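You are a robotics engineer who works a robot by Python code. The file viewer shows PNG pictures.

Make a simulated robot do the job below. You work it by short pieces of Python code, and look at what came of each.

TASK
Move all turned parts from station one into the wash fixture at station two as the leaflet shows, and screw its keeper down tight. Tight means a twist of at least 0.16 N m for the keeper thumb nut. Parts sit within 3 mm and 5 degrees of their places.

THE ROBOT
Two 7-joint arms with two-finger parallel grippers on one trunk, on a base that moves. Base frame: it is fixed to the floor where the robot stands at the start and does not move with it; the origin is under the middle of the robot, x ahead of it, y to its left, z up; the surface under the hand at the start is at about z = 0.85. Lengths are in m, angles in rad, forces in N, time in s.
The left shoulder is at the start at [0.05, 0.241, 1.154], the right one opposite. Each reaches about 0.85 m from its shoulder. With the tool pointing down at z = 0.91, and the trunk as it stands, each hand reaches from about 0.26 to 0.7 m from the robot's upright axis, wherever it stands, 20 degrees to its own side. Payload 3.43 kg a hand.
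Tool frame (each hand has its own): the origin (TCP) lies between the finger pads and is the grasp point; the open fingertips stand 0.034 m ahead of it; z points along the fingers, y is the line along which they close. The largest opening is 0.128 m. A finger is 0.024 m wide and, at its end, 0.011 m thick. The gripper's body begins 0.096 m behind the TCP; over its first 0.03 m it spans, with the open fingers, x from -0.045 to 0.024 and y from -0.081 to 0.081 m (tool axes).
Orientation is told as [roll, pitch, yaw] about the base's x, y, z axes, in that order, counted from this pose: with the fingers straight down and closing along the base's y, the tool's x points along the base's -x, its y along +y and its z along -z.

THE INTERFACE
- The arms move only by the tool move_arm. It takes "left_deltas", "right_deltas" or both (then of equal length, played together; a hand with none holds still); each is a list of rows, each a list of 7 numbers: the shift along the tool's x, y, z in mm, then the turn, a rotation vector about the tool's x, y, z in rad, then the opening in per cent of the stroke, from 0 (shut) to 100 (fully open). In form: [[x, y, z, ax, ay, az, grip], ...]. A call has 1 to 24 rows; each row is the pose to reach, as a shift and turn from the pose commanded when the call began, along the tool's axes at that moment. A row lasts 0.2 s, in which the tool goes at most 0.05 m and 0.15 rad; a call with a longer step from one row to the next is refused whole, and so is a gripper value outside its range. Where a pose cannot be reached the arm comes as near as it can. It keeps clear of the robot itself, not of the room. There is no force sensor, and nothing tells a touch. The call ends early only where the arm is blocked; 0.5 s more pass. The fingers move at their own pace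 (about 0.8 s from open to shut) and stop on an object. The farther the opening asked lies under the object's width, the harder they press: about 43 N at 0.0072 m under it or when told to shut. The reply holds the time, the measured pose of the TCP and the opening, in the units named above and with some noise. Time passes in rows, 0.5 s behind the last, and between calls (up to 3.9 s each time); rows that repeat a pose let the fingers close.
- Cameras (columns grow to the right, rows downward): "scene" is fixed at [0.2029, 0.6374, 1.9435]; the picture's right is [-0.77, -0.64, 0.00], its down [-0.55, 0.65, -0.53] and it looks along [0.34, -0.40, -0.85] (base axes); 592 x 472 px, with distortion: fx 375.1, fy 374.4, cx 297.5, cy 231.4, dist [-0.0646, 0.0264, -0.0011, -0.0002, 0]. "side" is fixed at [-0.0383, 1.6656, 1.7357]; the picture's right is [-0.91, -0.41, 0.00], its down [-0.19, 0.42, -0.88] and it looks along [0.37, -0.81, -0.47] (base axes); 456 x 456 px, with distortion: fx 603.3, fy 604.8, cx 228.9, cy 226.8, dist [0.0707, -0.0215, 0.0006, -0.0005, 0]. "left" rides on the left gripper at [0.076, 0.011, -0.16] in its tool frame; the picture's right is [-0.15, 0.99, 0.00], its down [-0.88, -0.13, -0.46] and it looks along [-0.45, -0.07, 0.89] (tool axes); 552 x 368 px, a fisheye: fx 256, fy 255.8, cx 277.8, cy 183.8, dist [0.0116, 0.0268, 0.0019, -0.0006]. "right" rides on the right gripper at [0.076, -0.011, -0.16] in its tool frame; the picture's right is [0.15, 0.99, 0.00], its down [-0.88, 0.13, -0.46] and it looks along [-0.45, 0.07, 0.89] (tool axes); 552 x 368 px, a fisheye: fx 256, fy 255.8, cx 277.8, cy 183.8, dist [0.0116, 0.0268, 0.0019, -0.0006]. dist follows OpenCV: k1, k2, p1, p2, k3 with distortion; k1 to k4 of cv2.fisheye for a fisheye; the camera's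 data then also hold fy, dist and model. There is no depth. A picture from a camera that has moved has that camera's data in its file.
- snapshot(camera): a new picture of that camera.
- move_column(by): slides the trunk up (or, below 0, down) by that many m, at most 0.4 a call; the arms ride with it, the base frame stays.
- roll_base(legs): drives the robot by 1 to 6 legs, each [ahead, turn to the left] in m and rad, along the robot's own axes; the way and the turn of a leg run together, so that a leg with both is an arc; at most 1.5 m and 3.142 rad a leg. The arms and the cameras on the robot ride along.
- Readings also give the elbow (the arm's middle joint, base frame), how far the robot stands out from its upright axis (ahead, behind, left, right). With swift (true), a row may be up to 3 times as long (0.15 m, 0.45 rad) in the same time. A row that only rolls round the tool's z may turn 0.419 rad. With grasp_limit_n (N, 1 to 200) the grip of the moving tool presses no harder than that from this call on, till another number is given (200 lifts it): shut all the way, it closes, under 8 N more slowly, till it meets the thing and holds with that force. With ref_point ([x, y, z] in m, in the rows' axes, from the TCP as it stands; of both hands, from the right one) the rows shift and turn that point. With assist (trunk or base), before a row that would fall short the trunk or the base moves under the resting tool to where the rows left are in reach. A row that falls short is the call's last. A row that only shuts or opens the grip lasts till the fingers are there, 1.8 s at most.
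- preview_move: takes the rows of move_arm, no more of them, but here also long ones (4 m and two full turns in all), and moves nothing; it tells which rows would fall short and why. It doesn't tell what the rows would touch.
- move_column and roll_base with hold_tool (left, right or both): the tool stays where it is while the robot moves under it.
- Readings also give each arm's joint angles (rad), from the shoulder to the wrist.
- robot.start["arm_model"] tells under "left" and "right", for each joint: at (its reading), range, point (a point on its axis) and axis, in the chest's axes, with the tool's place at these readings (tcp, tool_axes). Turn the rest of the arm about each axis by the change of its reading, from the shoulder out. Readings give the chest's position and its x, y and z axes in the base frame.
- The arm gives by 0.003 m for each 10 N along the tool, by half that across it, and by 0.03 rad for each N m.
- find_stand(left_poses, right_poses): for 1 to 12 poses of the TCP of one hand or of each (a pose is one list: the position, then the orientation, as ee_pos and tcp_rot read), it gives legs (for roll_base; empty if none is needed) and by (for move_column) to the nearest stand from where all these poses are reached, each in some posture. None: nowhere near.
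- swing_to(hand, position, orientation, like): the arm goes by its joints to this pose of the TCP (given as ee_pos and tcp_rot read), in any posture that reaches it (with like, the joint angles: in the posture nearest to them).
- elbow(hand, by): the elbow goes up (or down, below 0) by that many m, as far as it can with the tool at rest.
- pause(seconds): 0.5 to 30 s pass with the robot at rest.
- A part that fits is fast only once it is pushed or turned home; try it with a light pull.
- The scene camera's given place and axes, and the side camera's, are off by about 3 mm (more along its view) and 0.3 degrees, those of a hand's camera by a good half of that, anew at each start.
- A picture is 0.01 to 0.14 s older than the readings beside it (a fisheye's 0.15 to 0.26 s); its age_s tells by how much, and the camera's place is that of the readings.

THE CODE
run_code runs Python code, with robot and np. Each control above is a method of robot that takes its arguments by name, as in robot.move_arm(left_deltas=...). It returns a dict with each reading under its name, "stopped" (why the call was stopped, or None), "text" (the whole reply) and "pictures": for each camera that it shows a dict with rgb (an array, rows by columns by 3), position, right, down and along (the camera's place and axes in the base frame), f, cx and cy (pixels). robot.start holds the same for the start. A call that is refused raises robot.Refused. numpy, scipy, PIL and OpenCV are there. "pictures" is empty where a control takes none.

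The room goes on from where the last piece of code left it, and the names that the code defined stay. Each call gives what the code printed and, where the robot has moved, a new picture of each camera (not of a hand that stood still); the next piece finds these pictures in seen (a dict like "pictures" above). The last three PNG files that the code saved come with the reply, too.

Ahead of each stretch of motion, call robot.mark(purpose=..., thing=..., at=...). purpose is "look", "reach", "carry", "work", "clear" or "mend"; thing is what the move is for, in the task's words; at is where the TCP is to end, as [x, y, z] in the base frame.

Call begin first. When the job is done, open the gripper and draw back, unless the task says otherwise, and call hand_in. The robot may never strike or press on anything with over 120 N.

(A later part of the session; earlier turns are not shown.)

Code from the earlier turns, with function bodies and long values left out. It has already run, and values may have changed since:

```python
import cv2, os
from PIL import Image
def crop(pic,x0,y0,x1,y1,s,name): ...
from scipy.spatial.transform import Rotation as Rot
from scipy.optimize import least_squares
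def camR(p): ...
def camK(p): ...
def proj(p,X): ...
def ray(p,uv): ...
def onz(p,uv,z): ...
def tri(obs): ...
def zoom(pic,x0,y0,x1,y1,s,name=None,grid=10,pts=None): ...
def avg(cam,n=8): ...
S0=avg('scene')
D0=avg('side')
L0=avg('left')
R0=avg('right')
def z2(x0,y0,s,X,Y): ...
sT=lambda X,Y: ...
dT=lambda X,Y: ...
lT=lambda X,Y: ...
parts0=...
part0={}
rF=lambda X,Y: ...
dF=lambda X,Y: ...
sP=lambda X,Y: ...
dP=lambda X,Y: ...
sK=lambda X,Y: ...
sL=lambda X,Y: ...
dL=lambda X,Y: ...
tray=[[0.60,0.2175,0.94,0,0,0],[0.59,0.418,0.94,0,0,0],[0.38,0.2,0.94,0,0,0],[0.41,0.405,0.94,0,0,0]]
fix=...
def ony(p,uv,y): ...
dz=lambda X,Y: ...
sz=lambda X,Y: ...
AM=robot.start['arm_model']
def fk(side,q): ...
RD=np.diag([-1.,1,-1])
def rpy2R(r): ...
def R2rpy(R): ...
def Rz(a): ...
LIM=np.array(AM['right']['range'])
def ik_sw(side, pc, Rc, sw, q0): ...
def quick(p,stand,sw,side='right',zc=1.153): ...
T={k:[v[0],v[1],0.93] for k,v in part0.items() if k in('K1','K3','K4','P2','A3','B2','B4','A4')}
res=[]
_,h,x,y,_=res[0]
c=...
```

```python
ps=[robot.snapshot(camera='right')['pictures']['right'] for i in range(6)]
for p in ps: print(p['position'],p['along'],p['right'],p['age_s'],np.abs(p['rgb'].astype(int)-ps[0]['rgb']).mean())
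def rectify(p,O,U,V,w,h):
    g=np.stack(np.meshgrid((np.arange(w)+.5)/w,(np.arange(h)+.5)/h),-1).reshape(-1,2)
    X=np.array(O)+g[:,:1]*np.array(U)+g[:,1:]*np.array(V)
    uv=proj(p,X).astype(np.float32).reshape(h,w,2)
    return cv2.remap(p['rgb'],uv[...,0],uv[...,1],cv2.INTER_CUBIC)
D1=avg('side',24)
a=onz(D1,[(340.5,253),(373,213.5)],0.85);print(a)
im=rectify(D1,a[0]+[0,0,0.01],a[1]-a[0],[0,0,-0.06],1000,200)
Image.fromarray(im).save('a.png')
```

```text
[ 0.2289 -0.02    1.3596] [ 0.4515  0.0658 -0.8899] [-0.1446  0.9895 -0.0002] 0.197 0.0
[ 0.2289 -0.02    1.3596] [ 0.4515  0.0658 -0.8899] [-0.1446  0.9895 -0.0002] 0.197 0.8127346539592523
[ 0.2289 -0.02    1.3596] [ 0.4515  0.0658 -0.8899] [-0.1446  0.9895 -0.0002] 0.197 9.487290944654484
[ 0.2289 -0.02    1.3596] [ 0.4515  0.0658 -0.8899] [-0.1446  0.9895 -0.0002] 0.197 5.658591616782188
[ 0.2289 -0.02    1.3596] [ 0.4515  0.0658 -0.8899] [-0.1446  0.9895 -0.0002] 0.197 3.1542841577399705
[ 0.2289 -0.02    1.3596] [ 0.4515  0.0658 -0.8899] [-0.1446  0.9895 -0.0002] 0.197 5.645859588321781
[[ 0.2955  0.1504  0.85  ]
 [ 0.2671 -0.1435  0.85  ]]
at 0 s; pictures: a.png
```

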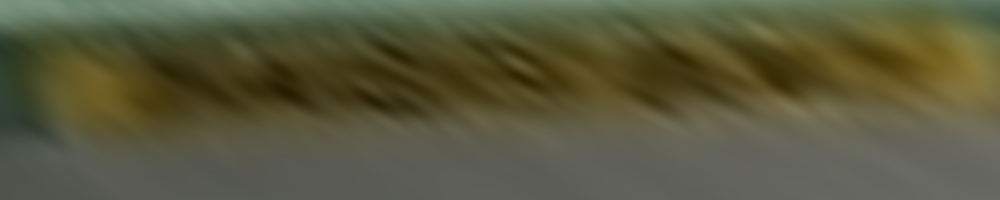

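```python
LOG=[]
def show(r,side='right'):
    print('t',r['time_s'],'stopped',r['stopped'],'pos',r[side+'_ee_pos'],'rot',r[side+'_tcp_rot'],'open',r[side+'_opening'])
    print('  q',r[side+'_joint angles'],'elbow',r[side+'_elbow'],'base',r['robot x, y, heading'],'chest',r['chest position'])
robot.mark(purpose='reach',thing='turned parts at station one',at=[0.359,0.309,1.2])
r=robot.roll_base(legs=[[0,1.249],[0.2214,0],[0,-0.889]]); LOG.append(r)
print(r['text'])
```

```text
time_s: 7.2
left_ee_pos: [0.2403, 0.5426, 1.2736]
left_tcp_rot: [-0.002, -0.003, 0.394]
left_opening: 0.1281
left_joint angles: [0.031, 2.539, 0.681, 1.717, -0.45, 1.827, -2.475]
left_elbow: [-0.0368, 0.6127, 1.4161]
right_ee_pos: [0.3506, 0.3213, 1.2003]
right_tcp_rot: [0.001, 0.001, 0.393]
right_opening: 0.128
right_joint angles: [2.094, 0.199, -1.194, 1.641, -0.979, 1.957, -1.48]
right_elbow: [0.4644, 0.07, 1.3133]
trunk travel left (down, up): [-0.325, 0.076]
robot x, y, heading: [0.066, 0.2148, 0.396]
stands out: [0.376, 0.28, 0.481, 0.346]
chest position: [0.0642, 0.2138, 1.1531]
chest axes: [[0.924, 0.3825, 0.0001], [-0.3825, 0.924, -0.0002], [-0.0001, 0.0001, 1.0]]
at 7 s; pictures: scene, right, left, side
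```

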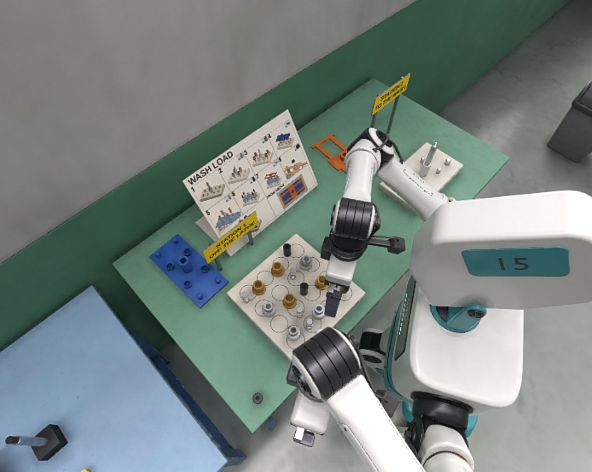

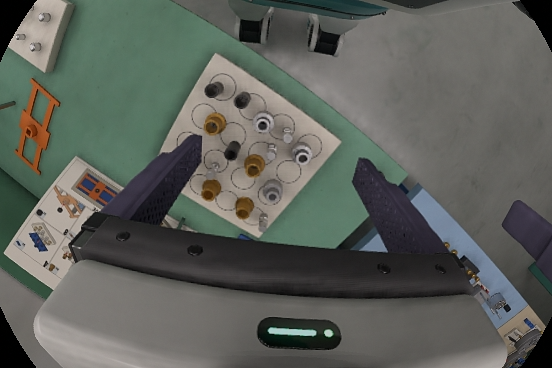

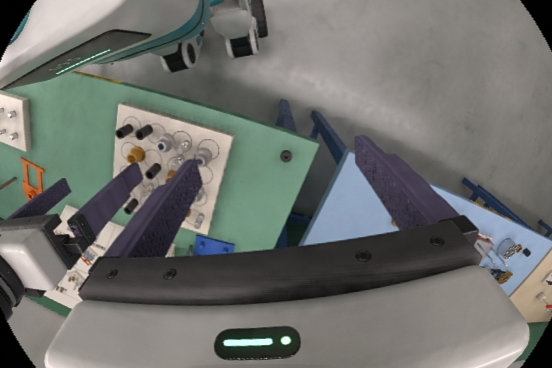

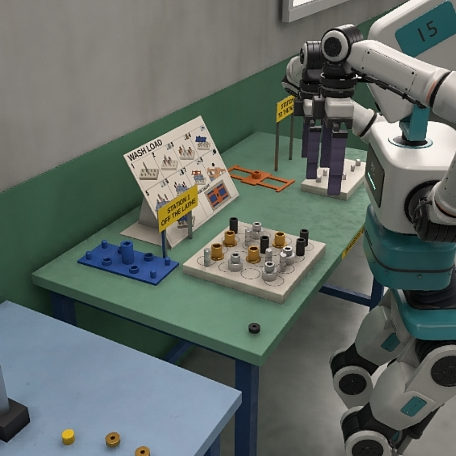

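```python
from scipy.spatial.transform import Slerp
from scipy.interpolate import CubicSpline
MR=np.array([[0.1446,0.9895,0.0],[-0.8805,0.1287,-0.4563],[-0.4515,0.0658,0.8899]]).T
u,s,vt=np.linalg.svd(MR);MR=u@vt
MP=np.array([0.076,-0.011,-0.16])
def tool_from_cam(p):
    R=camR(p)@MR.T; return p['position']-R@MP,R
def meas(r): return np.array(r['right_ee_pos']),rpy2R(r['right_tcp_rot'])
def fkw(r):
    p,R,_,_=fk('right',r['right_joint angles']);C=np.array(r['chest axes']).T
    return np.array(r['chest position'])+C@p,C@R
def cmp(r,pic):
    for nm,(p,R) in [('cam',tool_from_cam(pic)),('read',meas(r)),('fk',fkw(r))]: print('  ',nm,p,R2rpy(R))
R1=avg('right',4);L1=avg('left',4);S1=avg('scene');
cmp(robot.start,R0);cmp(r,R1)
def Rt(yaw,pitch=0,roll=0): return rpy2R([roll,pitch,yaw])
CMD={}
CMD['p'],CMD['R']=tool_from_cam(R1);CMD['g']=100.
def rows_from(poses,p0=None,R0_=None):
    p0=CMD['p'] if p0 is None else p0;R_=CMD['R'] if R0_ is None else R0_
    return [list(map(float,np.r_[R_.T@(p-p0)*1000,Rot.from_matrix(R_.T@R).as_rotvec(),g])) for p,R,g in poses]
def plan(wps,vmax=0.046,wmax=0.135,acc=0.02,blend=0.05,vend=0.004,start=None,minrows=1):
    """wps: list of (pos,R or None,grip or None). Rounded polyline, eased in and out."""
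    st=start or (CMD['p'],CMD['R'],CMD['g'])
    P=[np.array(st[0],float)]+[np.array(w[0],float) for w in wps]
    n=len(P);L=np.array([np.linalg.norm(P[i+1]-P[i]) for i in range(n-1)])+1e-6;cum=np.r_[0,np.cumsum(L)]
    ss=np.linspace(0,cum[-1],1500);Pa=np.array(P)
    X=np.stack([np.interp(ss,cum,Pa[:,j]) for j in range(3)],1)
    for i in range(1,n-1):
        b=min(blend,L[i-1]*(0.5 if i>1 else 0.7),L[i]*(0.5 if i<n-2 else 0.7))
        m=(ss>cum[i]-b)&(ss<cum[i]+b);t=((ss[m]-cum[i]+b)/(2*b))[:,None]
        A=P[i]-(P[i]-P[i-1])/L[i-1]*b;B=P[i]+(P[i+1]-P[i])/L[i]*b
        X[m]=(1-t)**2*A+2*t*(1-t)*P[i]+t*t*B
    ki=[0]+[i+1 for i,w in enumerate(wps) if w[1] is not None];Rk=[st[1]]+[w[1] for w in wps if w[1] is not None]
    if ki[-1]!=n-1: ki.append(n-1);Rk.append(Rk[-1])
    sl=Slerp(cum[ki],Rot.from_matrix(np.array(Rk)))
    gi=[0]+[i+1 for i,w in enumerate(wps) if w[2] is not None];gk=[st[2]]+[w[2] for w in wps if w[2] is not None]
    ss[-1]=cum[-1];Rs=sl(ss)
    dp=np.linalg.norm(np.diff(X,axis=0),axis=1);da=(Rs[:-1].inv()*Rs[1:]).magnitude()
    de=np.maximum(dp,da*vmax/wmax)+1e-9;e=np.r_[0,np.cumsum(de)];em=(e[1:]+e[:-1])/2
    v=np.minimum(vmax,np.minimum(np.sqrt(0.006**2+2*acc*em),np.sqrt(vend**2+2*acc*0.7*(e[-1]-em))))
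    t=np.r_[0,np.cumsum(de/v)];N=max(minrows,int(np.ceil(t[-1])))
    sq=np.interp(np.arange(1,N+1)*t[-1]/N,t,ss);sq[-1]=cum[-1]
    out=[]
    for s_ in sq:
        # grip: the next keyed value is asked for as soon as the last key is passed
        j=min(np.searchsorted(cum[gi],s_-1e-9),len(gk)-1)
        out.append((np.array([np.interp(s_,ss,X[:,k]) for k in range(3)]),sl(s_).as_matrix(),float(gk[j])))
    return out
def run(poses,quiet=False,**kw):
    r=None
    for i in range(0,len(poses),24):
        ch=poses[i:i+24]
        r=robot.move_arm(right_deltas=rows_from(ch),**kw);LOG.append(r)
        CMD['p'],CMD['R'],CMD['g']=ch[-1]
        if r['stopped']:
            print('STOPPED',r['text']);break
    if not quiet: show(r)
    return r
def prev(poses):
    k=max(1,int(np.ceil(len(poses)/24)));ch=poses[::-1][::k][::-1]
    r=robot.preview_move(right_deltas=rows_from(ch));print(len(poses),'rows;',r['text']);return r
Rl=Rt(-0.075,-np.radians(48));print(Rl[:,2])
Cl=np.array([0.575,0.115,1.145]);pl=Cl-Rl@MP;print(pl)
ps_look=plan([(pl,Rl,100)]);prev(ps_look)
pp=plan([(pl,Rl,100),([0.53,0.21,1.05],Rt(0.3),None),([0.53,0.21,0.94],None,None),([0.53,0.21,1.06],None,None),([0.55,-0.05,1.09],None,None),([0.47,-0.39,1.09],Rt(-0.5),None),([0.47,-0.39,0.94],None,None)])
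rr=prev(pp);print(rr.keys())
```

```text
cam [ 0.3049 -0.009   1.1996] [-0.0001 -0.      0.    ]
   read [ 0.3056 -0.0092  1.2002] [0.001 0.001 0.002]
   fk [ 0.3042 -0.011   1.2   ] [-0.0022  0.0005 -0.0005]
   cam [0.3518 0.3226 1.2006] [-0.0008 -0.0003  0.3938]
   read [0.3506 0.3213 1.2003] [0.001 0.001 0.393]
   fk [0.3495 0.3207 1.2001] [-0.0018 -0.0006  0.3925]
[ 0.7411 -0.0557 -0.6691]
[0.7451 0.1132 1.0944]
13 rows; every row is in reach
39 rows; right hand would fall short: row 15, 16, 17, 18, 19, 20 (row 15: joint 1, 6 at its end (1 is at the shoulder); short by 0.062 m and 0.052 rad; another posture of the arm reaches the last pose; with assist the robot looks for a place from which the rows are in reach)
dict_keys(['stopped', 'text', 'right hand would fall short', 'pictures'])
at 7 s; pictures: scene, side
```

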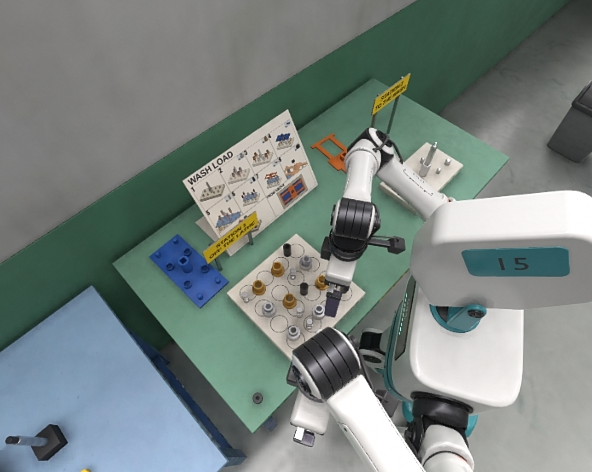

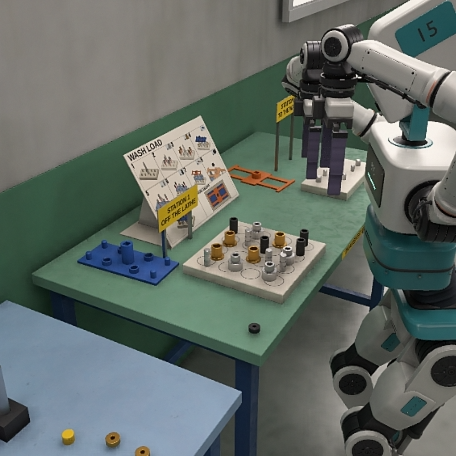

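```python
robot.mark(purpose='look',thing='leaflet',at=list(map(float,pl)))
r=run(ps_look)
R2=avg('right',8);cmp(r,R2);print(CMD)
c=cv2.resize(R2['rgb'][::-1,::-1],None,fx=2.5,fy=2.5,interpolation=cv2.INTER_CUBIC);Image.fromarray(c).save('a.png')
TL=np.array([0.9013,0.3227,1.114]);TR=np.array([0.8695,-0.101,1.1148]);BL=np.array([0.751,0.3351,0.8542])
Image.fromarray(rectify(R2,TL-0.03*(TR-TL)-0.03*(BL-TL),1.06*(TR-TL),1.06*(BL-TL),1400,990)).save('b.png')
```

```text
t 10.4 stopped None pos [0.7455, 0.1117, 1.0932] rot [-0.001, -0.832, -0.078] open 0.128
  q [2.03, 0.979, -1.834, 1.859, -2.108, 1.419, -1.775] elbow [0.4585, -0.1527, 1.2325] base [0.066, 0.2148, 0.396] chest [0.0643, 0.2136, 1.1532]
   cam [0.7456 0.1131 1.0932] [-0.0019 -0.8324 -0.074 ]
   read [0.7455 0.1117 1.0932] [-0.001 -0.832 -0.078]
   fk [0.7439 0.1117 1.0931] [-0.0002 -0.8342 -0.0763]
{'p': array([0.7451, 0.1132, 1.0944]), 'R': array([[-0.6672,  0.0749,  0.7411],
       [ 0.0501,  0.9972, -0.0557],
       [-0.7431,  0.    , -0.6691]]), 'g': 100.0}
at 10 s; pictures: scene, right, side, a.png, b.png
```

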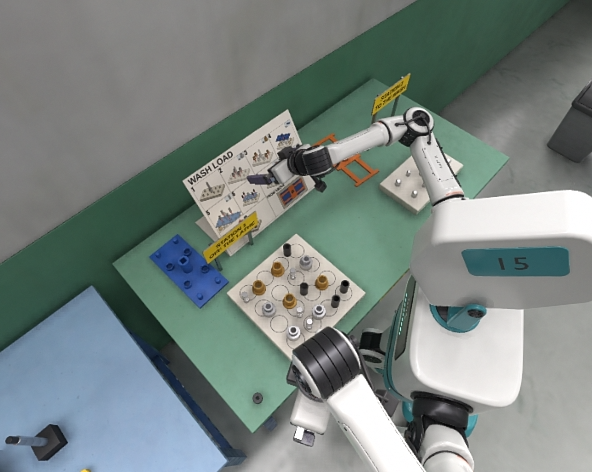

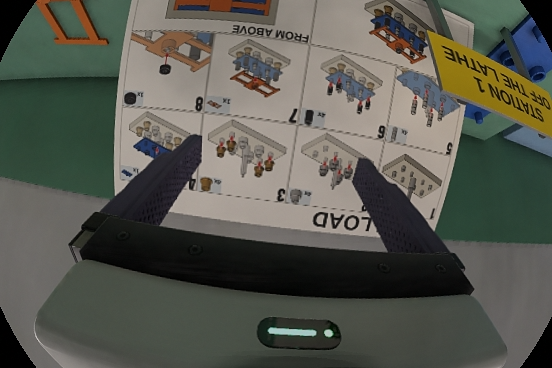

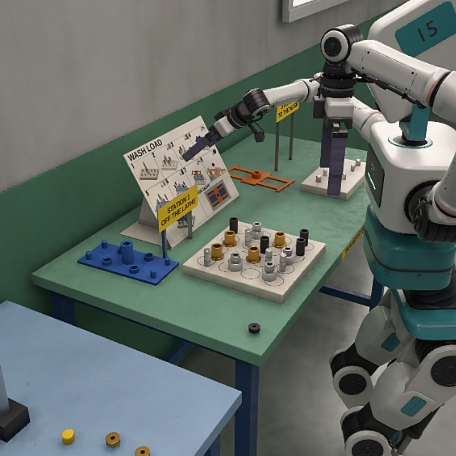

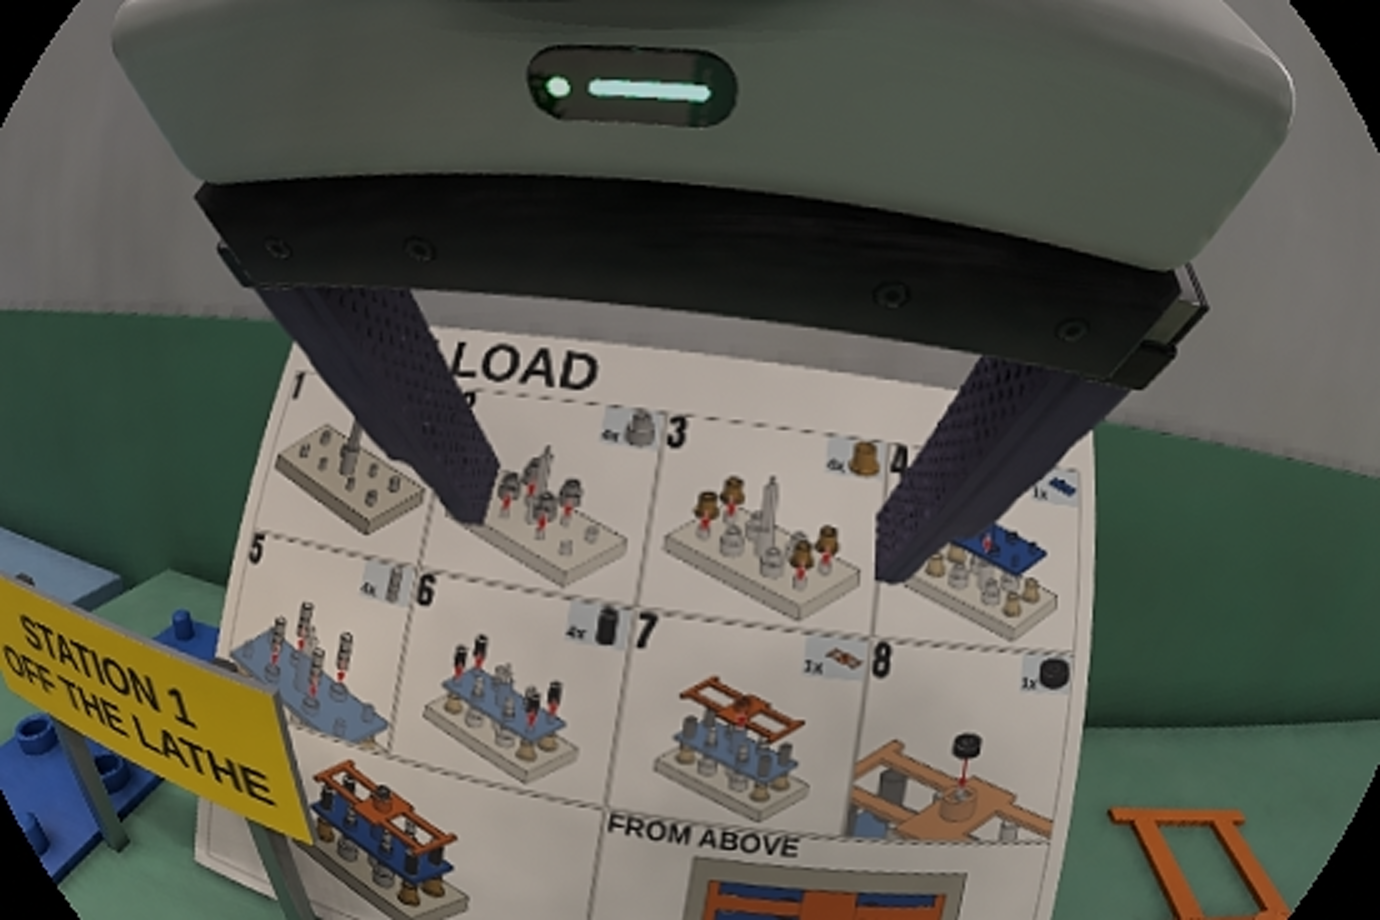

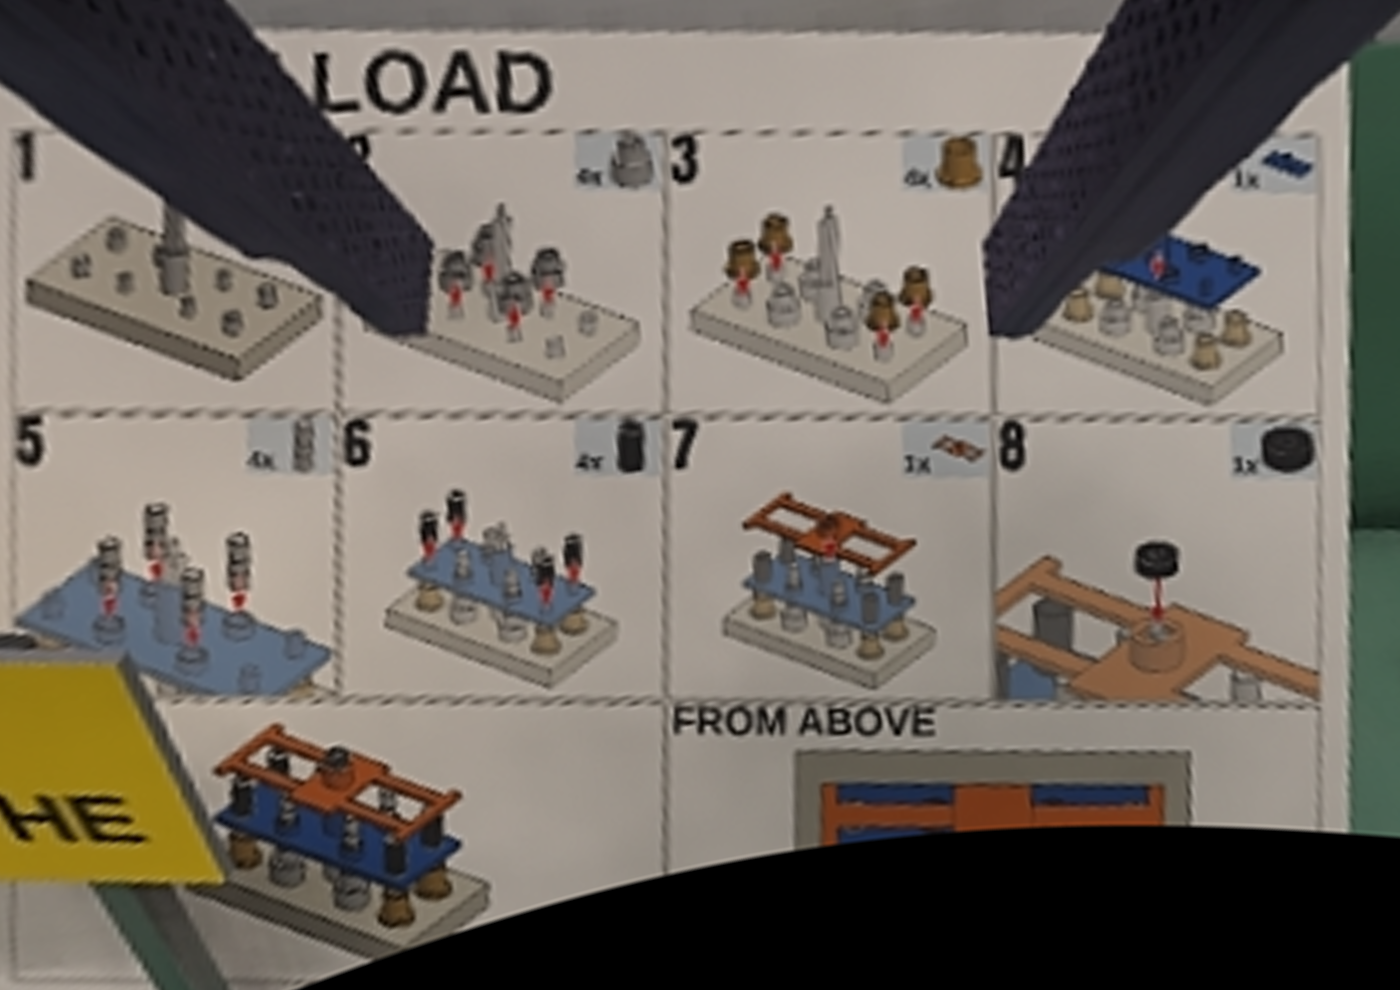

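```python
def chest(r): return np.array(r['chest position']),np.array(r['chest axes']).T
def jac(q):
    p,R,pts,ax=fk('right',q)
    return p,R,np.vstack([np.cross(ax,p-pts).T,ax.T]),pts
def simik(q,poses,ch,W=np.ones(7),sub=2,lim=True,null=None):
    cp,C=ch;q=np.array(q,float);out=[]
    p0,R0_,_,_=jac(q)
    for p,R,g in poses:
        pc=C.T@(p-cp);Rc=C.T@R
        for it in range(4):
            p1,R1_,J,pts=jac(q)
            e=np.r_[pc-p1,Rot.from_matrix(Rc@R1_.T).as_rotvec()]*(0.5 if it==0 else 1)
            w=W.copy()
            for tr in range(3):
                Jw=J*w;dq=w*(Jw.T@np.linalg.solve(Jw@Jw.T+1e-5*np.eye(6),e))
                bad=((q+dq>LIM[:,1])|(q+dq<LIM[:,0]))&(w>0)
                if not lim or not bad.any():break
                w[bad]=0
            q=q+dq
        out.append(np.r_[q,np.linalg.norm(jac(q)[0]-pc)])
    return np.array(out)
CH=chest(LOG[-1])
print(simik(LOG[0]['right_joint angles'],ps_look,CH)[-1]);print(LOG[1]['right_joint angles'])
print(simik(LOG[0]['right_joint angles'],pp,CH))
```

```text
[ 1.8015  0.9891 -1.5431  1.8543 -2.1975  1.5273 -1.8482  0.    ]
[2.03, 0.979, -1.834, 1.859, -2.108, 1.419, -1.775]
[[ 2.0869  0.2299 -1.2047  1.6564 -1.0129  1.9632 -1.4996  0.    ]
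 [ 2.0733  0.3073 -1.2247  1.7136 -1.0803  1.97   -1.5241  0.    ]
 [ 2.0539  0.4052 -1.252   1.7794 -1.1782  1.9728 -1.5636  0.    ]
 [ 2.0325  0.5003 -1.2817  1.8356 -1.2876  1.9661 -1.6102  0.    ]
 [ 2.0089  0.5922 -1.3144  1.8813 -1.407   1.9473 -1.6615  0.    ]
 [ 1.9829  0.6797 -1.3503  1.9155 -1.5344  1.9141 -1.7138  0.    ]
 [ 1.9541  0.7613 -1.3889  1.9365 -1.667   1.8653 -1.7627  0.    ]
 [ 1.922   0.8351 -1.4291  1.9427 -1.8019  1.8011 -1.8041  0.    ]
 [ 1.886   0.899  -1.469   1.9324 -1.9363  1.7225 -1.8341  0.    ]
 [ 1.8458  0.9509 -1.5072  1.9042 -2.0683  1.6311 -1.8492  0.    ]
 [ 1.8125  0.9775 -1.5336  1.9073 -2.1548  1.5798 -1.8181  0.    ]
 [ 1.8231  0.9621 -1.5114  1.8766 -2.0189  1.6084 -1.8934  0.    ]
 [ 1.8322  0.9327 -1.488   1.8793 -1.8839  1.6648 -1.917   0.    ]
 [ 1.8343  0.8974 -1.4666  1.8745 -1.7546  1.7144 -1.9297  0.    ]
 [ 1.8292  0.8574 -1.4477  1.8637 -1.6312  1.7555 -1.9342  0.    ]
 [ 1.8171  0.8135 -1.4317  1.8489 -1.5139  1.7875 -1.9327  0.    ]
 [ 1.792   0.7718 -1.4229  1.8267 -1.4116  1.8048 -1.9396  0.    ]
 [ 1.7406  0.7537 -1.4378  1.8433 -1.381   1.7753 -1.9113  0.    ]
 [ 1.6661  0.7693 -1.485   1.894  -1.4568  1.6928 -1.8474  0.    ]
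 [ 1.6849  0.7662 -1.4776  1.8869 -1.4379  1.7083 -1.764   0.    ]
 [ 1.7633  0.7575 -1.4338  1.848  -1.3581  1.7887 -1.7283  0.    ]
 [ 1.8159  0.8395 -1.4026  1.8617 -1.3042  1.8542 -1.7226  0.    ]
 [ 1.8303  0.9701 -1.3881  1.908  -1.2891  1.8904 -1.7561  0.    ]
 [ 1.8441  1.097  -1.3753  1.9341 -1.2834  1.9297 -1.8082  0.    ]
 [ 1.8587  1.2155 -1.3635  1.9379 -1.2881  1.9735 -1.8763  0.    ]
 [ 1.9555  1.3259 -1.4465  1.9194 -1.2943  2.0004 -1.9643  0.    ]
 [ 2.3494  1.4229 -1.8473  1.8953 -1.2931  2.     -2.0637  0.    ]
 [ 2.6578  1.4699 -2.1591  1.8815 -1.3159  2.     -2.1006  0.0223]
 [ 2.6578  1.5052 -2.1591  1.86   -1.3605  2.     -2.1123  0.0582]
 [ 2.6578  1.5475 -2.1591  1.7977 -1.4316  2.     -2.1758  0.0882]
 [ 2.6578  1.6302 -2.1591  1.6143 -1.6009  2.     -2.4129  0.1035]
 [-0.5306  1.4924  0.9973  1.3952 -1.7281  2.     -2.6322  0.1203]
 [-0.5306  1.5766  0.9973  1.0982 -1.7929  2.     -2.8387  0.1277]
 [-0.5306  1.7578  0.9973  0.6214 -1.8638  2.     -3.1548  0.12  ]
 [ 0.978   2.1517 -0.9889  1.359  -1.2769  1.7002 -2.9301  0.0004]
 [ 1.0354  2.1482 -1.1405  1.4108 -1.2874  1.5858 -2.9225  0.    ]
 [ 1.0694  2.1389 -1.2604  1.4431 -1.2949  1.4866 -2.9153  0.    ]
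 [ 1.086   2.1281 -1.3349  1.4554 -1.2992  1.422  -2.9124  0.    ]
 [ 1.0924  2.1221 -1.3677  1.4588 -1.3008  1.393  -2.9115  0.    ]]
at 10 s; pictures: none, as the robot has not moved
```

```python
TC=dict(R0);TC.update(position=MP,right=MR[:,0],down=MR[:,1],along=MR[:,2])
def onx(p,uv,x):
    d=ray(p,uv); t=(x-p['position'][0])/d[:,0]
    return p['position']+d*t[:,None]
br=lambda im,g=0.6:(255*(im/255.)**g).astype(np.uint8)
pts=[]
for z in np.arange(-0.09,0.0341,0.002):
    for sx in(-1,1):
        for sy in(-1,1): pts.append([sx*0.012,sy*0.064,z])
for sx in(-1,1):
    for sy in(-1,1): pts.append([sx*0.012,sy*0.075,0.034])
uv=proj(TC,pts)
zoom(br(R0['rgb']),90,120,220,250,7,'a.png',pts=uv)
zoom(br(R0['rgb']),340,140,470,270,7,'b.png',pts=uv)
zoom(R1,160,45,350,245,5,'c.png')
```

```text
at 10 s; pictures: a.png, b.png, c.png
```

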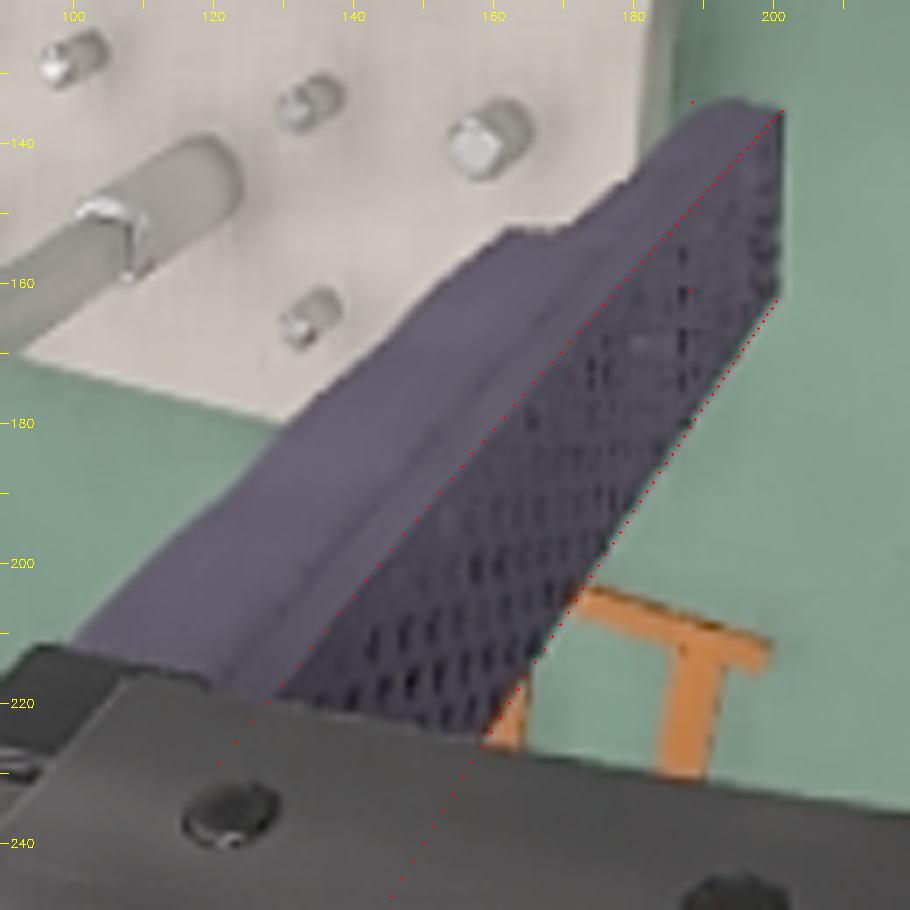

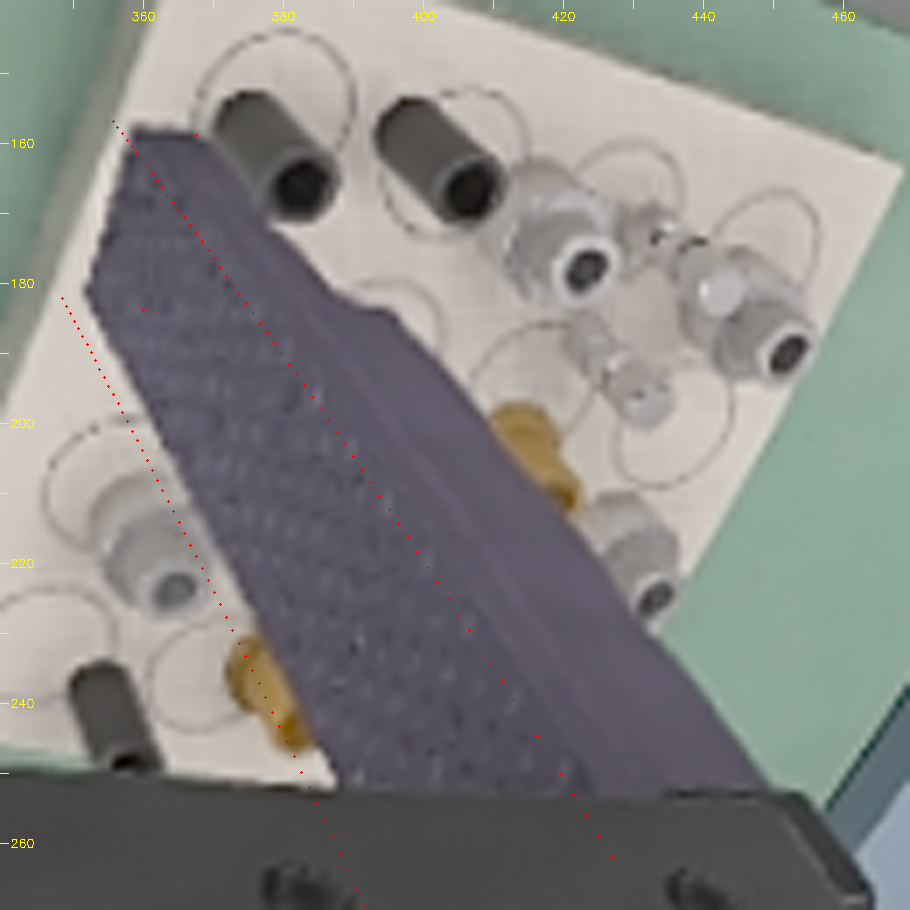

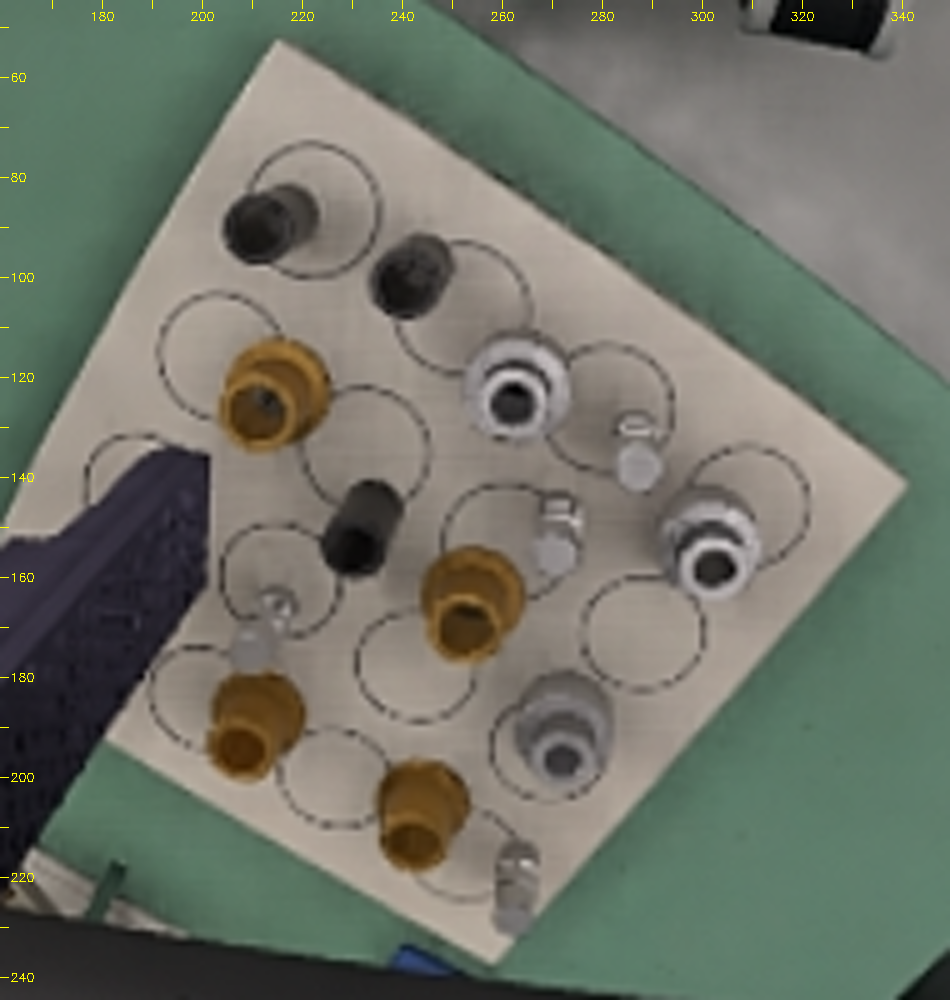

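```python
fa=lambda X,Y:z2(90,120,7,X,Y);fb=lambda X,Y:z2(340,140,7,X,Y)
print(onx(TC,[fa(*p) for p in [(784,111),(745,99),(705,104),(632,178),(572,224),(510,229),(440,285),(280,425),(150,555),(75,640),(275,695)]],0.012)*1000)
print(onx(TC,[fb(*p) for p in [(134,130),(200,132),(270,225),(340,298),(390,313),(440,365),(640,615),(775,790),(600,795)]],0.012)*1000)
print(onx(TC,[fa(780,295),fa(482,735),fb(85,290),fb(338,785)],-0.012)*1000)
cT=lambda X,Y:z2(160,45,5,X,Y)
o1={'K2':(354,545),'K3':(255,229),'K4':(404,286),'B1':(240,750),'B2':(411,844),'B3':(465,626),'B4':(255,410),'A2':(562,759),'A3':(714,566),'A4':(512,402),'P1':(253,654),'P2':(514,917),'P3':(557,555),'P4':(638,466)}
for k,v in o1.items():
    o=[x for x in parts0[k] if x[0] is not D0]+[(R1,cT(*v))]
    X,e=tri(o);print(k,X,e)
```

```text
[[ 12.     -63.896   34.3374]
 [ 12.     -69.55    37.2529]
 [ 12.     -73.413   33.8063]
 [ 12.     -72.7194   7.2589]
 [ 12.     -73.8292  -6.7499]
 [ 12.     -79.1492  -9.7018]
 [ 12.     -79.8581 -24.0053]
 [ 12.     -80.5985 -51.9817]
 [ 12.     -80.3162 -71.3759]
 [ 12.     -79.7071 -81.7508]
 [ 12.     -63.9129 -83.142 ]]
[[ 12.      66.1105  32.0682]
 [ 12.      76.0413  35.5889]
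 [ 12.      74.9897   7.9281]
 [ 12.      76.4988  -9.1578]
 [ 12.      81.6112 -11.0128]
 [ 12.      82.513  -21.6239]
 [ 12.      82.5439 -62.0945]
 [ 12.      82.8963 -82.9816]
 [ 12.      66.2279 -83.9469]]
[[-12.     -64.183   36.1229]
 [-12.     -64.6498 -54.4902]
 [-12.      67.9864  37.6791]
 [-12.      67.034  -55.4398]]
K2 [0.4707 0.2877 0.9269] [array([0.5, 1.5]), array([0.7, 0.7]), array([-2.3,  0.3])]
K3 [0.3835 0.2044 0.9282] [array([0.3, 1. ]), array([1. , 0.4]), array([-2.1, -0.2])]
K4 [0.3754 0.2594 0.9302] [array([0.5, 1.1]), array([1. , 0.9]), array([-1.9, -0.5])]
B1 [0.5801 0.285  0.9143] [array([0.2, 1.6]), array([0.6, 0.8]), array([-2.3, -0.1])]
B2 [0.5819 0.3671 0.9165] [array([0.3, 1.5]), array([0.7, 0.8]), array([-1.9, -0.1])]
B3 [0.4829 0.3402 0.9162] [array([0.6, 1.5]), array([0.6, 0.7]), array([-2. ,  0.3])]
B4 [0.4458 0.2319 0.9162] [array([0.4, 1.5]), array([0.6, 0.9]), array([-2.1, -0. ])]
A2 [0.5109 0.3997 0.9216] [array([0.6, 1.5]), array([0.7, 1. ]), array([-1.8, -0. ])]
A3 [0.4101 0.4067 0.9309] [array([0.7, 0.9]), array([-1. ,  1.3])]
A4 [0.3946 0.3121 0.9253] [array([0.8, 1.4]), array([0.8, 1.1]), array([-1.9, -0. ])]
P1 [0.5283 0.2718 0.9283] [array([0.2, 1.5]), array([1. , 0.9]), array([-2.5, -0.6])]
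P2 [0.5853 0.4194 0.9282] [array([0.4, 1.5]), array([0.5, 0.7]), array([-1.9,  0.2])]
P3 [0.4331 0.3523 0.9351] [array([0.6, 1.2]), array([1.1, 0.7]), array([-2.2,  0. ])]
P4 [0.3908 0.3607 0.932 ] [array([0.8, 1.2]), array([1. , 0.8]), array([-1.9,  0.1])]
at 10 s; pictures: none, as the robot has not moved
```

```python
PT={k:np.array([v[0]-0.002,v[1]+0.001]) for k,v in part0.items()};PT['A3']=np.array([0.4125,0.4065])
GD={'A':0.024,'B':0.028,'P':0.016,'K':0.022};HT={'A':0.044,'B':0.036,'P':0.05,'K':0.047}
RAD={'A':[(0.023,0.0185),(0.044,0.012)],'B':[(0.006,0.019),(0.036,0.014)],'P':[(0.05,0.008)],'K':[(0.047,0.011)]}
def rectdist(c,yaw,op,pt):
    d=Rz(-yaw)[:2,:2]@(pt-c);dx=max(abs(d[0])-0.012,0);ay=abs(d[1]);dy=max(op/2-ay,ay-op/2-0.0115,0)
    return np.hypot(dx,dy)
def clear(k,yaw,op,ztip,left):
    m=1
    for j in left:
        if j==k: continue
        rs=[r for h,r in RAD[j[0]] if h>ztip-0.003]
        if rs: m=min(m,rectdist(PT[k],yaw,op,PT[j])-max(rs))
    return m
order=['A1','A2','A3','A4','B1','B2','B3','B4','P1','P2','P3','P4','K1','K2','K3','K4']
yaws=np.arange(-1.2,1.81,0.2);print('   ',yaws.round(1))
left=list(order)
for k in order:
    print(k,np.array([min(99,clear(k,y,GD[k[0]]+0.014,HT[k[0]]-0.018,left)*1000) for y in yaws]).round(0));left.remove(k)
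for yaw0 in(0.3,):
  for yaw1 in (-1.6,-0.8,0,0.6):
    for xm in (0.5,0.6):
        pp=plan([([0.53,0.21,1.02],Rt(yaw0),None),([0.53,0.21,0.94],None,None),([0.53,0.21,1.02],Rt(yaw0),None),([xm,-0.05,1.02],None,None),([0.52,-0.36,1.02],Rt(yaw1),None),([0.47,-0.39,1.0],None,None),([0.47,-0.39,0.94],None,None)])
        print(yaw1,xm,end=' ');prev(pp)
```

```text
[-1.2 -1.  -0.8 -0.6 -0.4 -0.2 -0.   0.2  0.4  0.6  0.8  1.   1.2  1.4  1.6  1.8]
A1 [29. 28. 24. 21. 20. 21. 22. 20. 20. 22. 27. 31. 29. 28. 30. 30.]
A2 [23. 20. 19. 20. 21. 19. 19. 21. 25. 31. 32. 34. 34. 32. 32. 27.]
A3 [16. 11.  9. 10. 11. 10.  9. 11. 16. 20. 19. 21. 24. 29. 25. 20.]
A4 [16. 15. 13. 12.  9.  9. 10. 10.  8.  9. 13. 19. 24. 26. 21. 17.]
B1 [12. 11. 12. 16. 22. 23. 22. 24. 24. 22. 23. 19. 14. 11. 11. 13.]
B2 [28. 23. 17. 12. 10. 12. 12. 10. 10. 14. 20. 26. 30. 35. 36. 31.]
B3 [11. 16. 11.  9. 10. 11.  9.  9. 12. 14.  9.  8.  9. 10.  8.  8.]
B4 [22. 18. 16. 17. 18. 16. 16. 19. 24. 30. 30. 31. 29. 25. 23. 24.]
P1 [20. 24. 28. 33. 36. 37. 34. 29. 24. 21. 19. 20. 21. 21. 19. 19.]
P2 [99 99 99 99 99 99 99 99 99 99 99 99 99 99 99 99]
P3 [ 8. 12. 17. 21. 24. 28. 24. 21. 17. 12.  8.  8.  9. 10.  9.  8.]
P4 [70. 66. 64. 63. 63. 65. 64. 63. 63. 65. 68. 71. 69. 70. 72. 73.]
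K1 [99 99 99 99 99 99 99 99 99 99 99 99 99 99 99 99]
K2 [60. 58. 58. 60. 63. 68. 73. 78. 77. 72. 67. 62. 59. 58. 58. 60.]
K3 [32. 28. 22. 17. 14. 13. 15. 15. 14. 13. 15. 20. 25. 30. 34. 35.]
K4 [99 99 99 99 99 99 99 99 99 99 99 99 99 99 99 99]
-1.6 0.5 28 rows; every row is in reach
-1.6 0.6 28 rows; every row is in reach
-0.8 0.5 26 rows; every row is in reach
-0.8 0.6 27 rows; every row is in reach
0 0.5 26 rows; right hand would fall short: row 11, 12, 13 (row 11: joint 7 at its end (1 is at the shoulder); short by 0.078 m and 0.035 rad; another posture of the arm reaches the last pose; with assist the robot looks for a place from which the rows are in reach)
0 0.6 27 rows; right hand would fall short: row 11, 12, 13, 14 (row 11: joint 7 at its end (1 is at the shoulder); short by 0.008 m and 0.0 rad; another posture of the arm reaches the last pose; with assist the robot looks for a place from which the rows are in reach)
0.6 0.5 26 rows; right hand would fall short: row 9, 10, 11, 12, 13 (row 9: joint 6, 7 at its end (1 is at the shoulder); short by 0.013 m and 0.0 rad; another posture of the arm reaches the last pose; with assist the robot looks for a place from which the rows are in reach)
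0.6 0.6 27 rows; right hand would fall short: row 10, 11, 12, 13, 14 (row 10: joint 7 at its end (1 is at the shoulder); short by 0.055 m and 0.017 rad; another posture of the arm reaches the last pose; with assist the robot looks for a place from which the rows are in reach)
at 10 s; pictures: scene, side
```

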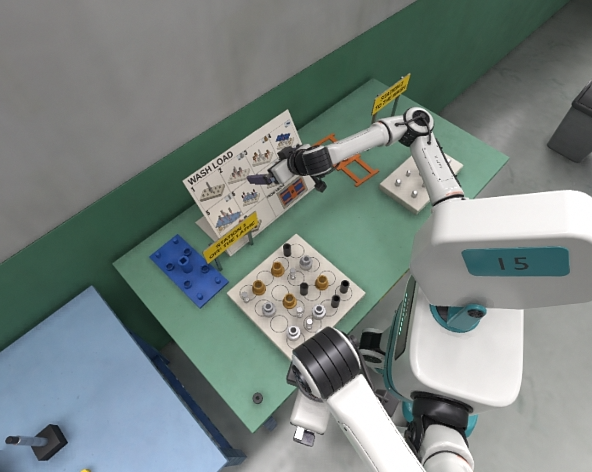

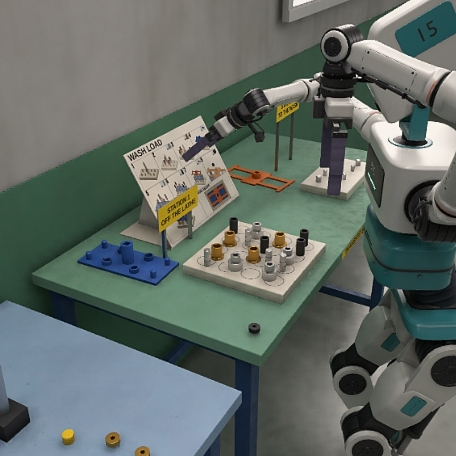

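```python
h=np.array([0.528,0.21,1.01])
robot.mark(purpose='reach',thing='aluminium turned part',at=[0.528,0.21,0.935])
ps=plan([(h,Rt(0.3),100)])
r=run(ps)
R3=avg('right',6);cmp(r,R3)
print(simik(LOG[-2]['right_joint angles'],ps,CH)[-1])
zoom(R3,170,0,500,260,4,'a.png')
```

```text
t 12.8 stopped None pos [0.5263, 0.2093, 1.0099] rot [-0.003, 0.003, 0.3] open 0.128
  q [1.92, 0.764, -1.707, 1.89, -1.299, 1.597, -1.937] elbow [0.4854, -0.0914, 1.235] base [0.066, 0.2148, 0.396] chest [0.0644, 0.2137, 1.1556]
   cam [0.528  0.2084 1.0105] [-0.0023  0.0018  0.3026]
   read [0.5263 0.2093 1.0099] [-0.003  0.003  0.3  ]
   fk [0.5254 0.2079 1.0109] [-0.0021  0.001   0.2995]
[ 1.9263  0.7565 -1.7131  1.8758 -1.2946  1.5935 -1.9455  0.    ]
at 13 s; pictures: scene, right, side, a.png
```

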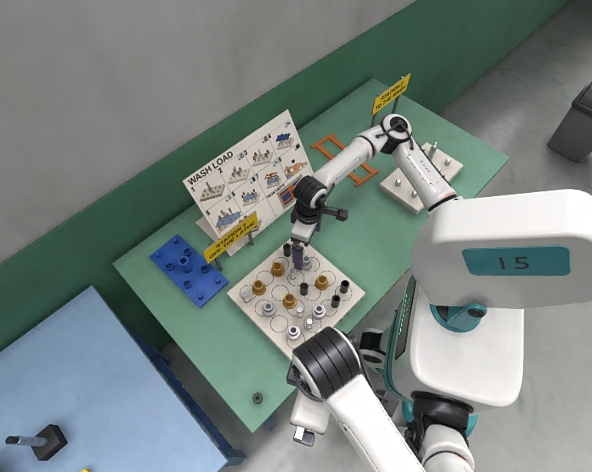

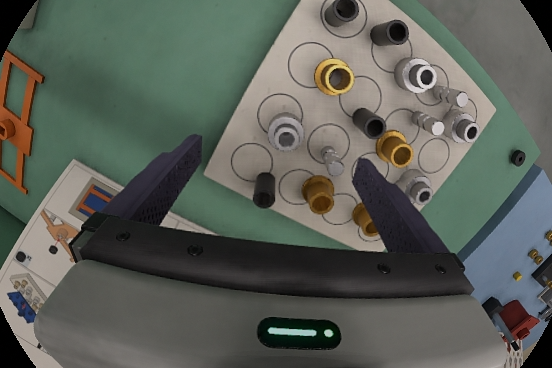

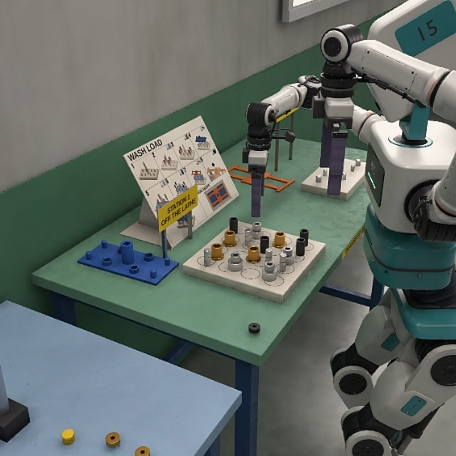

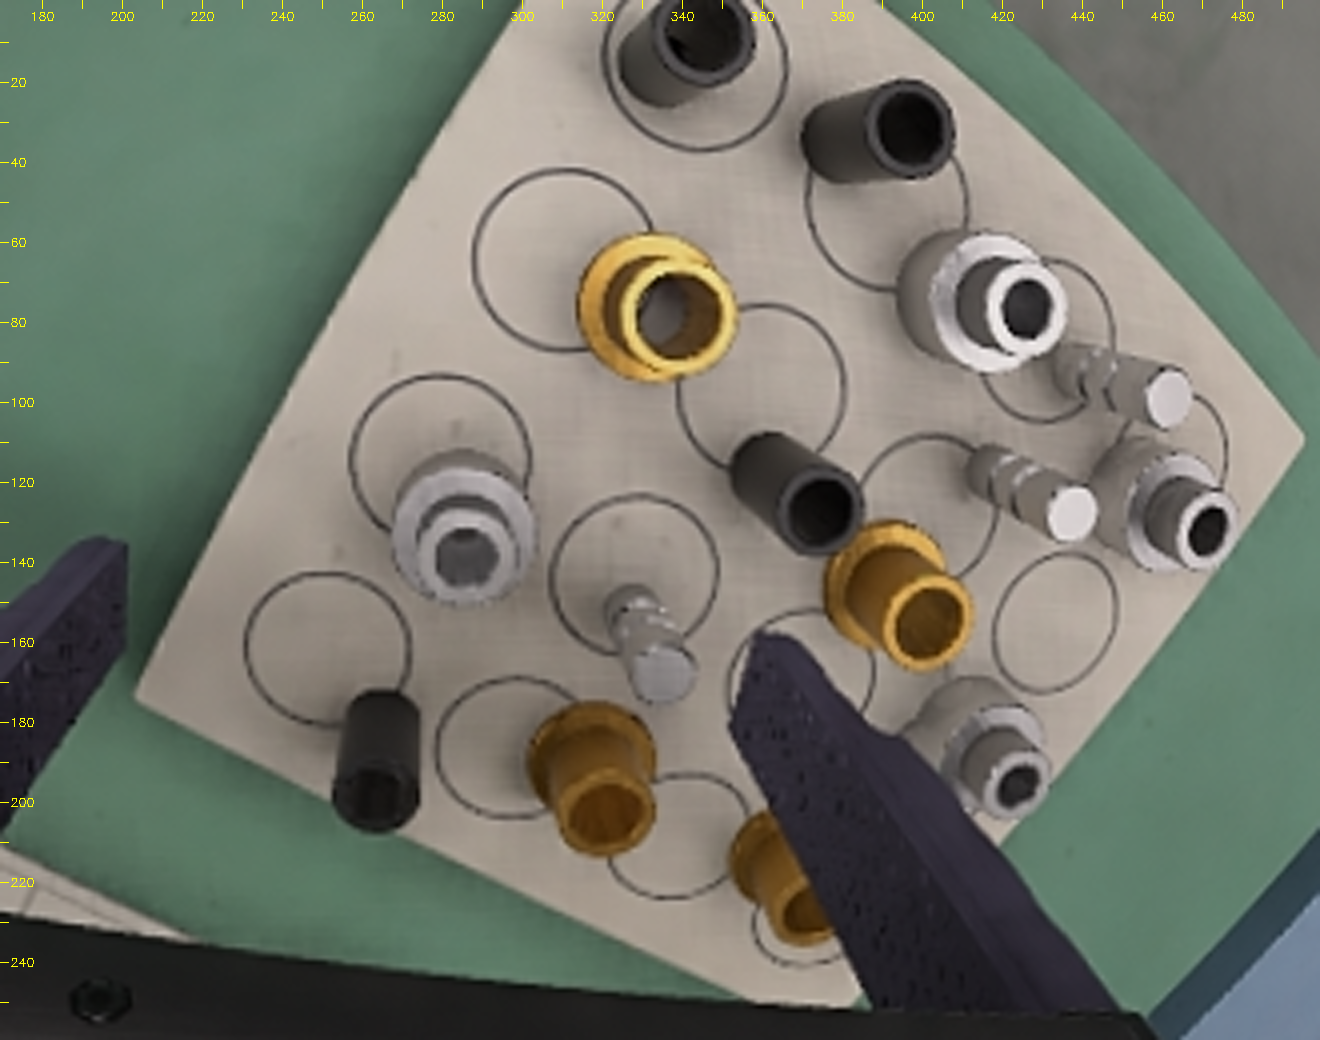

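```python
from scipy.ndimage import map_coordinates, gaussian_filter1d
def adj(p,d):
    """camera with a correction d (shift in camera axes, m; turn, rad)"""
    q=dict(p);R=camR(p);q['position']=p['position']+R@d[:3];R=R@Rot.from_rotvec(d[3:]).as_matrix()
    q['right'],q['down'],q['along']=R.T;return q
def prof(im,uv,n,w,step=0.25):
    s=np.arange(-w,w+1e-6,step);P=uv[:,None,:]+s[None,:,None]*n[:,None,:]
    return s,np.stack([map_coordinates(im[...,c].astype(float),[P[...,1],P[...,0]],order=1,mode='nearest') for c in range(3)],-1)
def subpk(s,f):
    i=np.clip(f.argmax(1),1,len(s)-2);k=np.arange(len(f));a,b,c=f[k,i-1],f[k,i],f[k,i+1]
    d=np.clip(0.5*(a-c)/np.minimum(a-2*b+c,-1e-9),-1,1)
    return s[i]+d*(s[1]-s[0]),b,(f.argmax(1)>0)&(f.argmax(1)<len(s)-1)
def normals(p,X,T):
    uv=proj(p,X);t=proj(p,X+T*1e-4)-uv;t/=np.linalg.norm(t,axis=1)[:,None];return uv,np.stack([t[:,1],-t[:,0]],1)
def inimg(p,uv,m=3):
    H,W=p['rgb'].shape[:2];return (uv[:,0]>m)&(uv[:,0]<W-m)&(uv[:,1]>m)&(uv[:,1]<H-m)
def traycol(c): 
    c=c+1e-6;return (c[...,0]>110)&(c[...,0]/c[...,2]>1.03)&(c[...,0]/c[...,2]<1.35)&(c[...,0]>=c[...,1])
def ridge(p,X,T,w):
    uv,n=normals(p,X,T);s,c=prof(p['rgb'],uv,n,w+2);g=c.mean(-1)
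    f=gaussian_filter1d(g,3,axis=1,order=2)*16
    f=f[:,8:-8];o,v,ok=subpk(s[8:-8],f);m=uv+o[:,None]*n
    s2,c2=prof(p['rgb'],m,n,2.5,2.5)
    ok&=(v>6)&traycol(c2[:,0])&traycol(c2[:,2])&(np.abs(c2[:,0].mean(-1)-c2[:,2].mean(-1))<18)&inimg(p,m)
    return m,n,ok
def edge(p,X,T,w,thr=8,pol=0):
    uv,n=normals(p,X,T);s,c=prof(p['rgb'],uv,n,w+1)
    g=gaussian_filter1d(c,2.4,axis=1,order=1)*4;f=np.linalg.norm(g,axis=-1)/1.73
    if pol: f=f*(np.sign(g.sum(-1))==pol)
    o,v,ok=subpk(s[4:-4],f[:,4:-4]);m=uv+o[:,None]*n
    return m,n,ok&(v>thr)&inimg(p,m)
def trayrings(t,N=40):
    a=np.arange(N)*2*np.pi/N;X=[];T=[]
    for i in range(4):
        for j in range(4):
            X.append(np.c_[(i-1.5)*t[4]+t[5]*np.cos(a),(j-1.5)*t[4]+t[5]*np.sin(a),0*a]);T.append(np.c_[-np.sin(a),np.cos(a),0*a])
    R=Rz(t[3]);return np.vstack(X)@R.T+t[:3],np.vstack(T)@R.T
aT=lambda X,Y:z2(170,0,4,X,Y)
c=onz(R3,[aT(441,464),aT(328,648),aT(635,574),aT(1055,622),aT(563,260),aT(696,62),aT(350,464),aT(532,464)],0.874);print(c)
print(onz(R3,[aT(135,697),aT(1306,438)],0.874))
```

```text
[[0.5138 0.2039 0.874 ]
 [0.5816 0.1974 0.874 ]
 [0.5181 0.2721 0.874 ]
 [0.4616 0.4156 0.874 ]
 [0.4448 0.2085 0.874 ]
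 [0.3755 0.2154 0.874 ]
 [0.5252 0.1798 0.874 ]
 [0.502  0.2278 0.874 ]]
[[0.6247 0.1461 0.874 ]
 [0.3488 0.4727 0.874 ]]
at 13 s; pictures: none, as the robot has not moved
```

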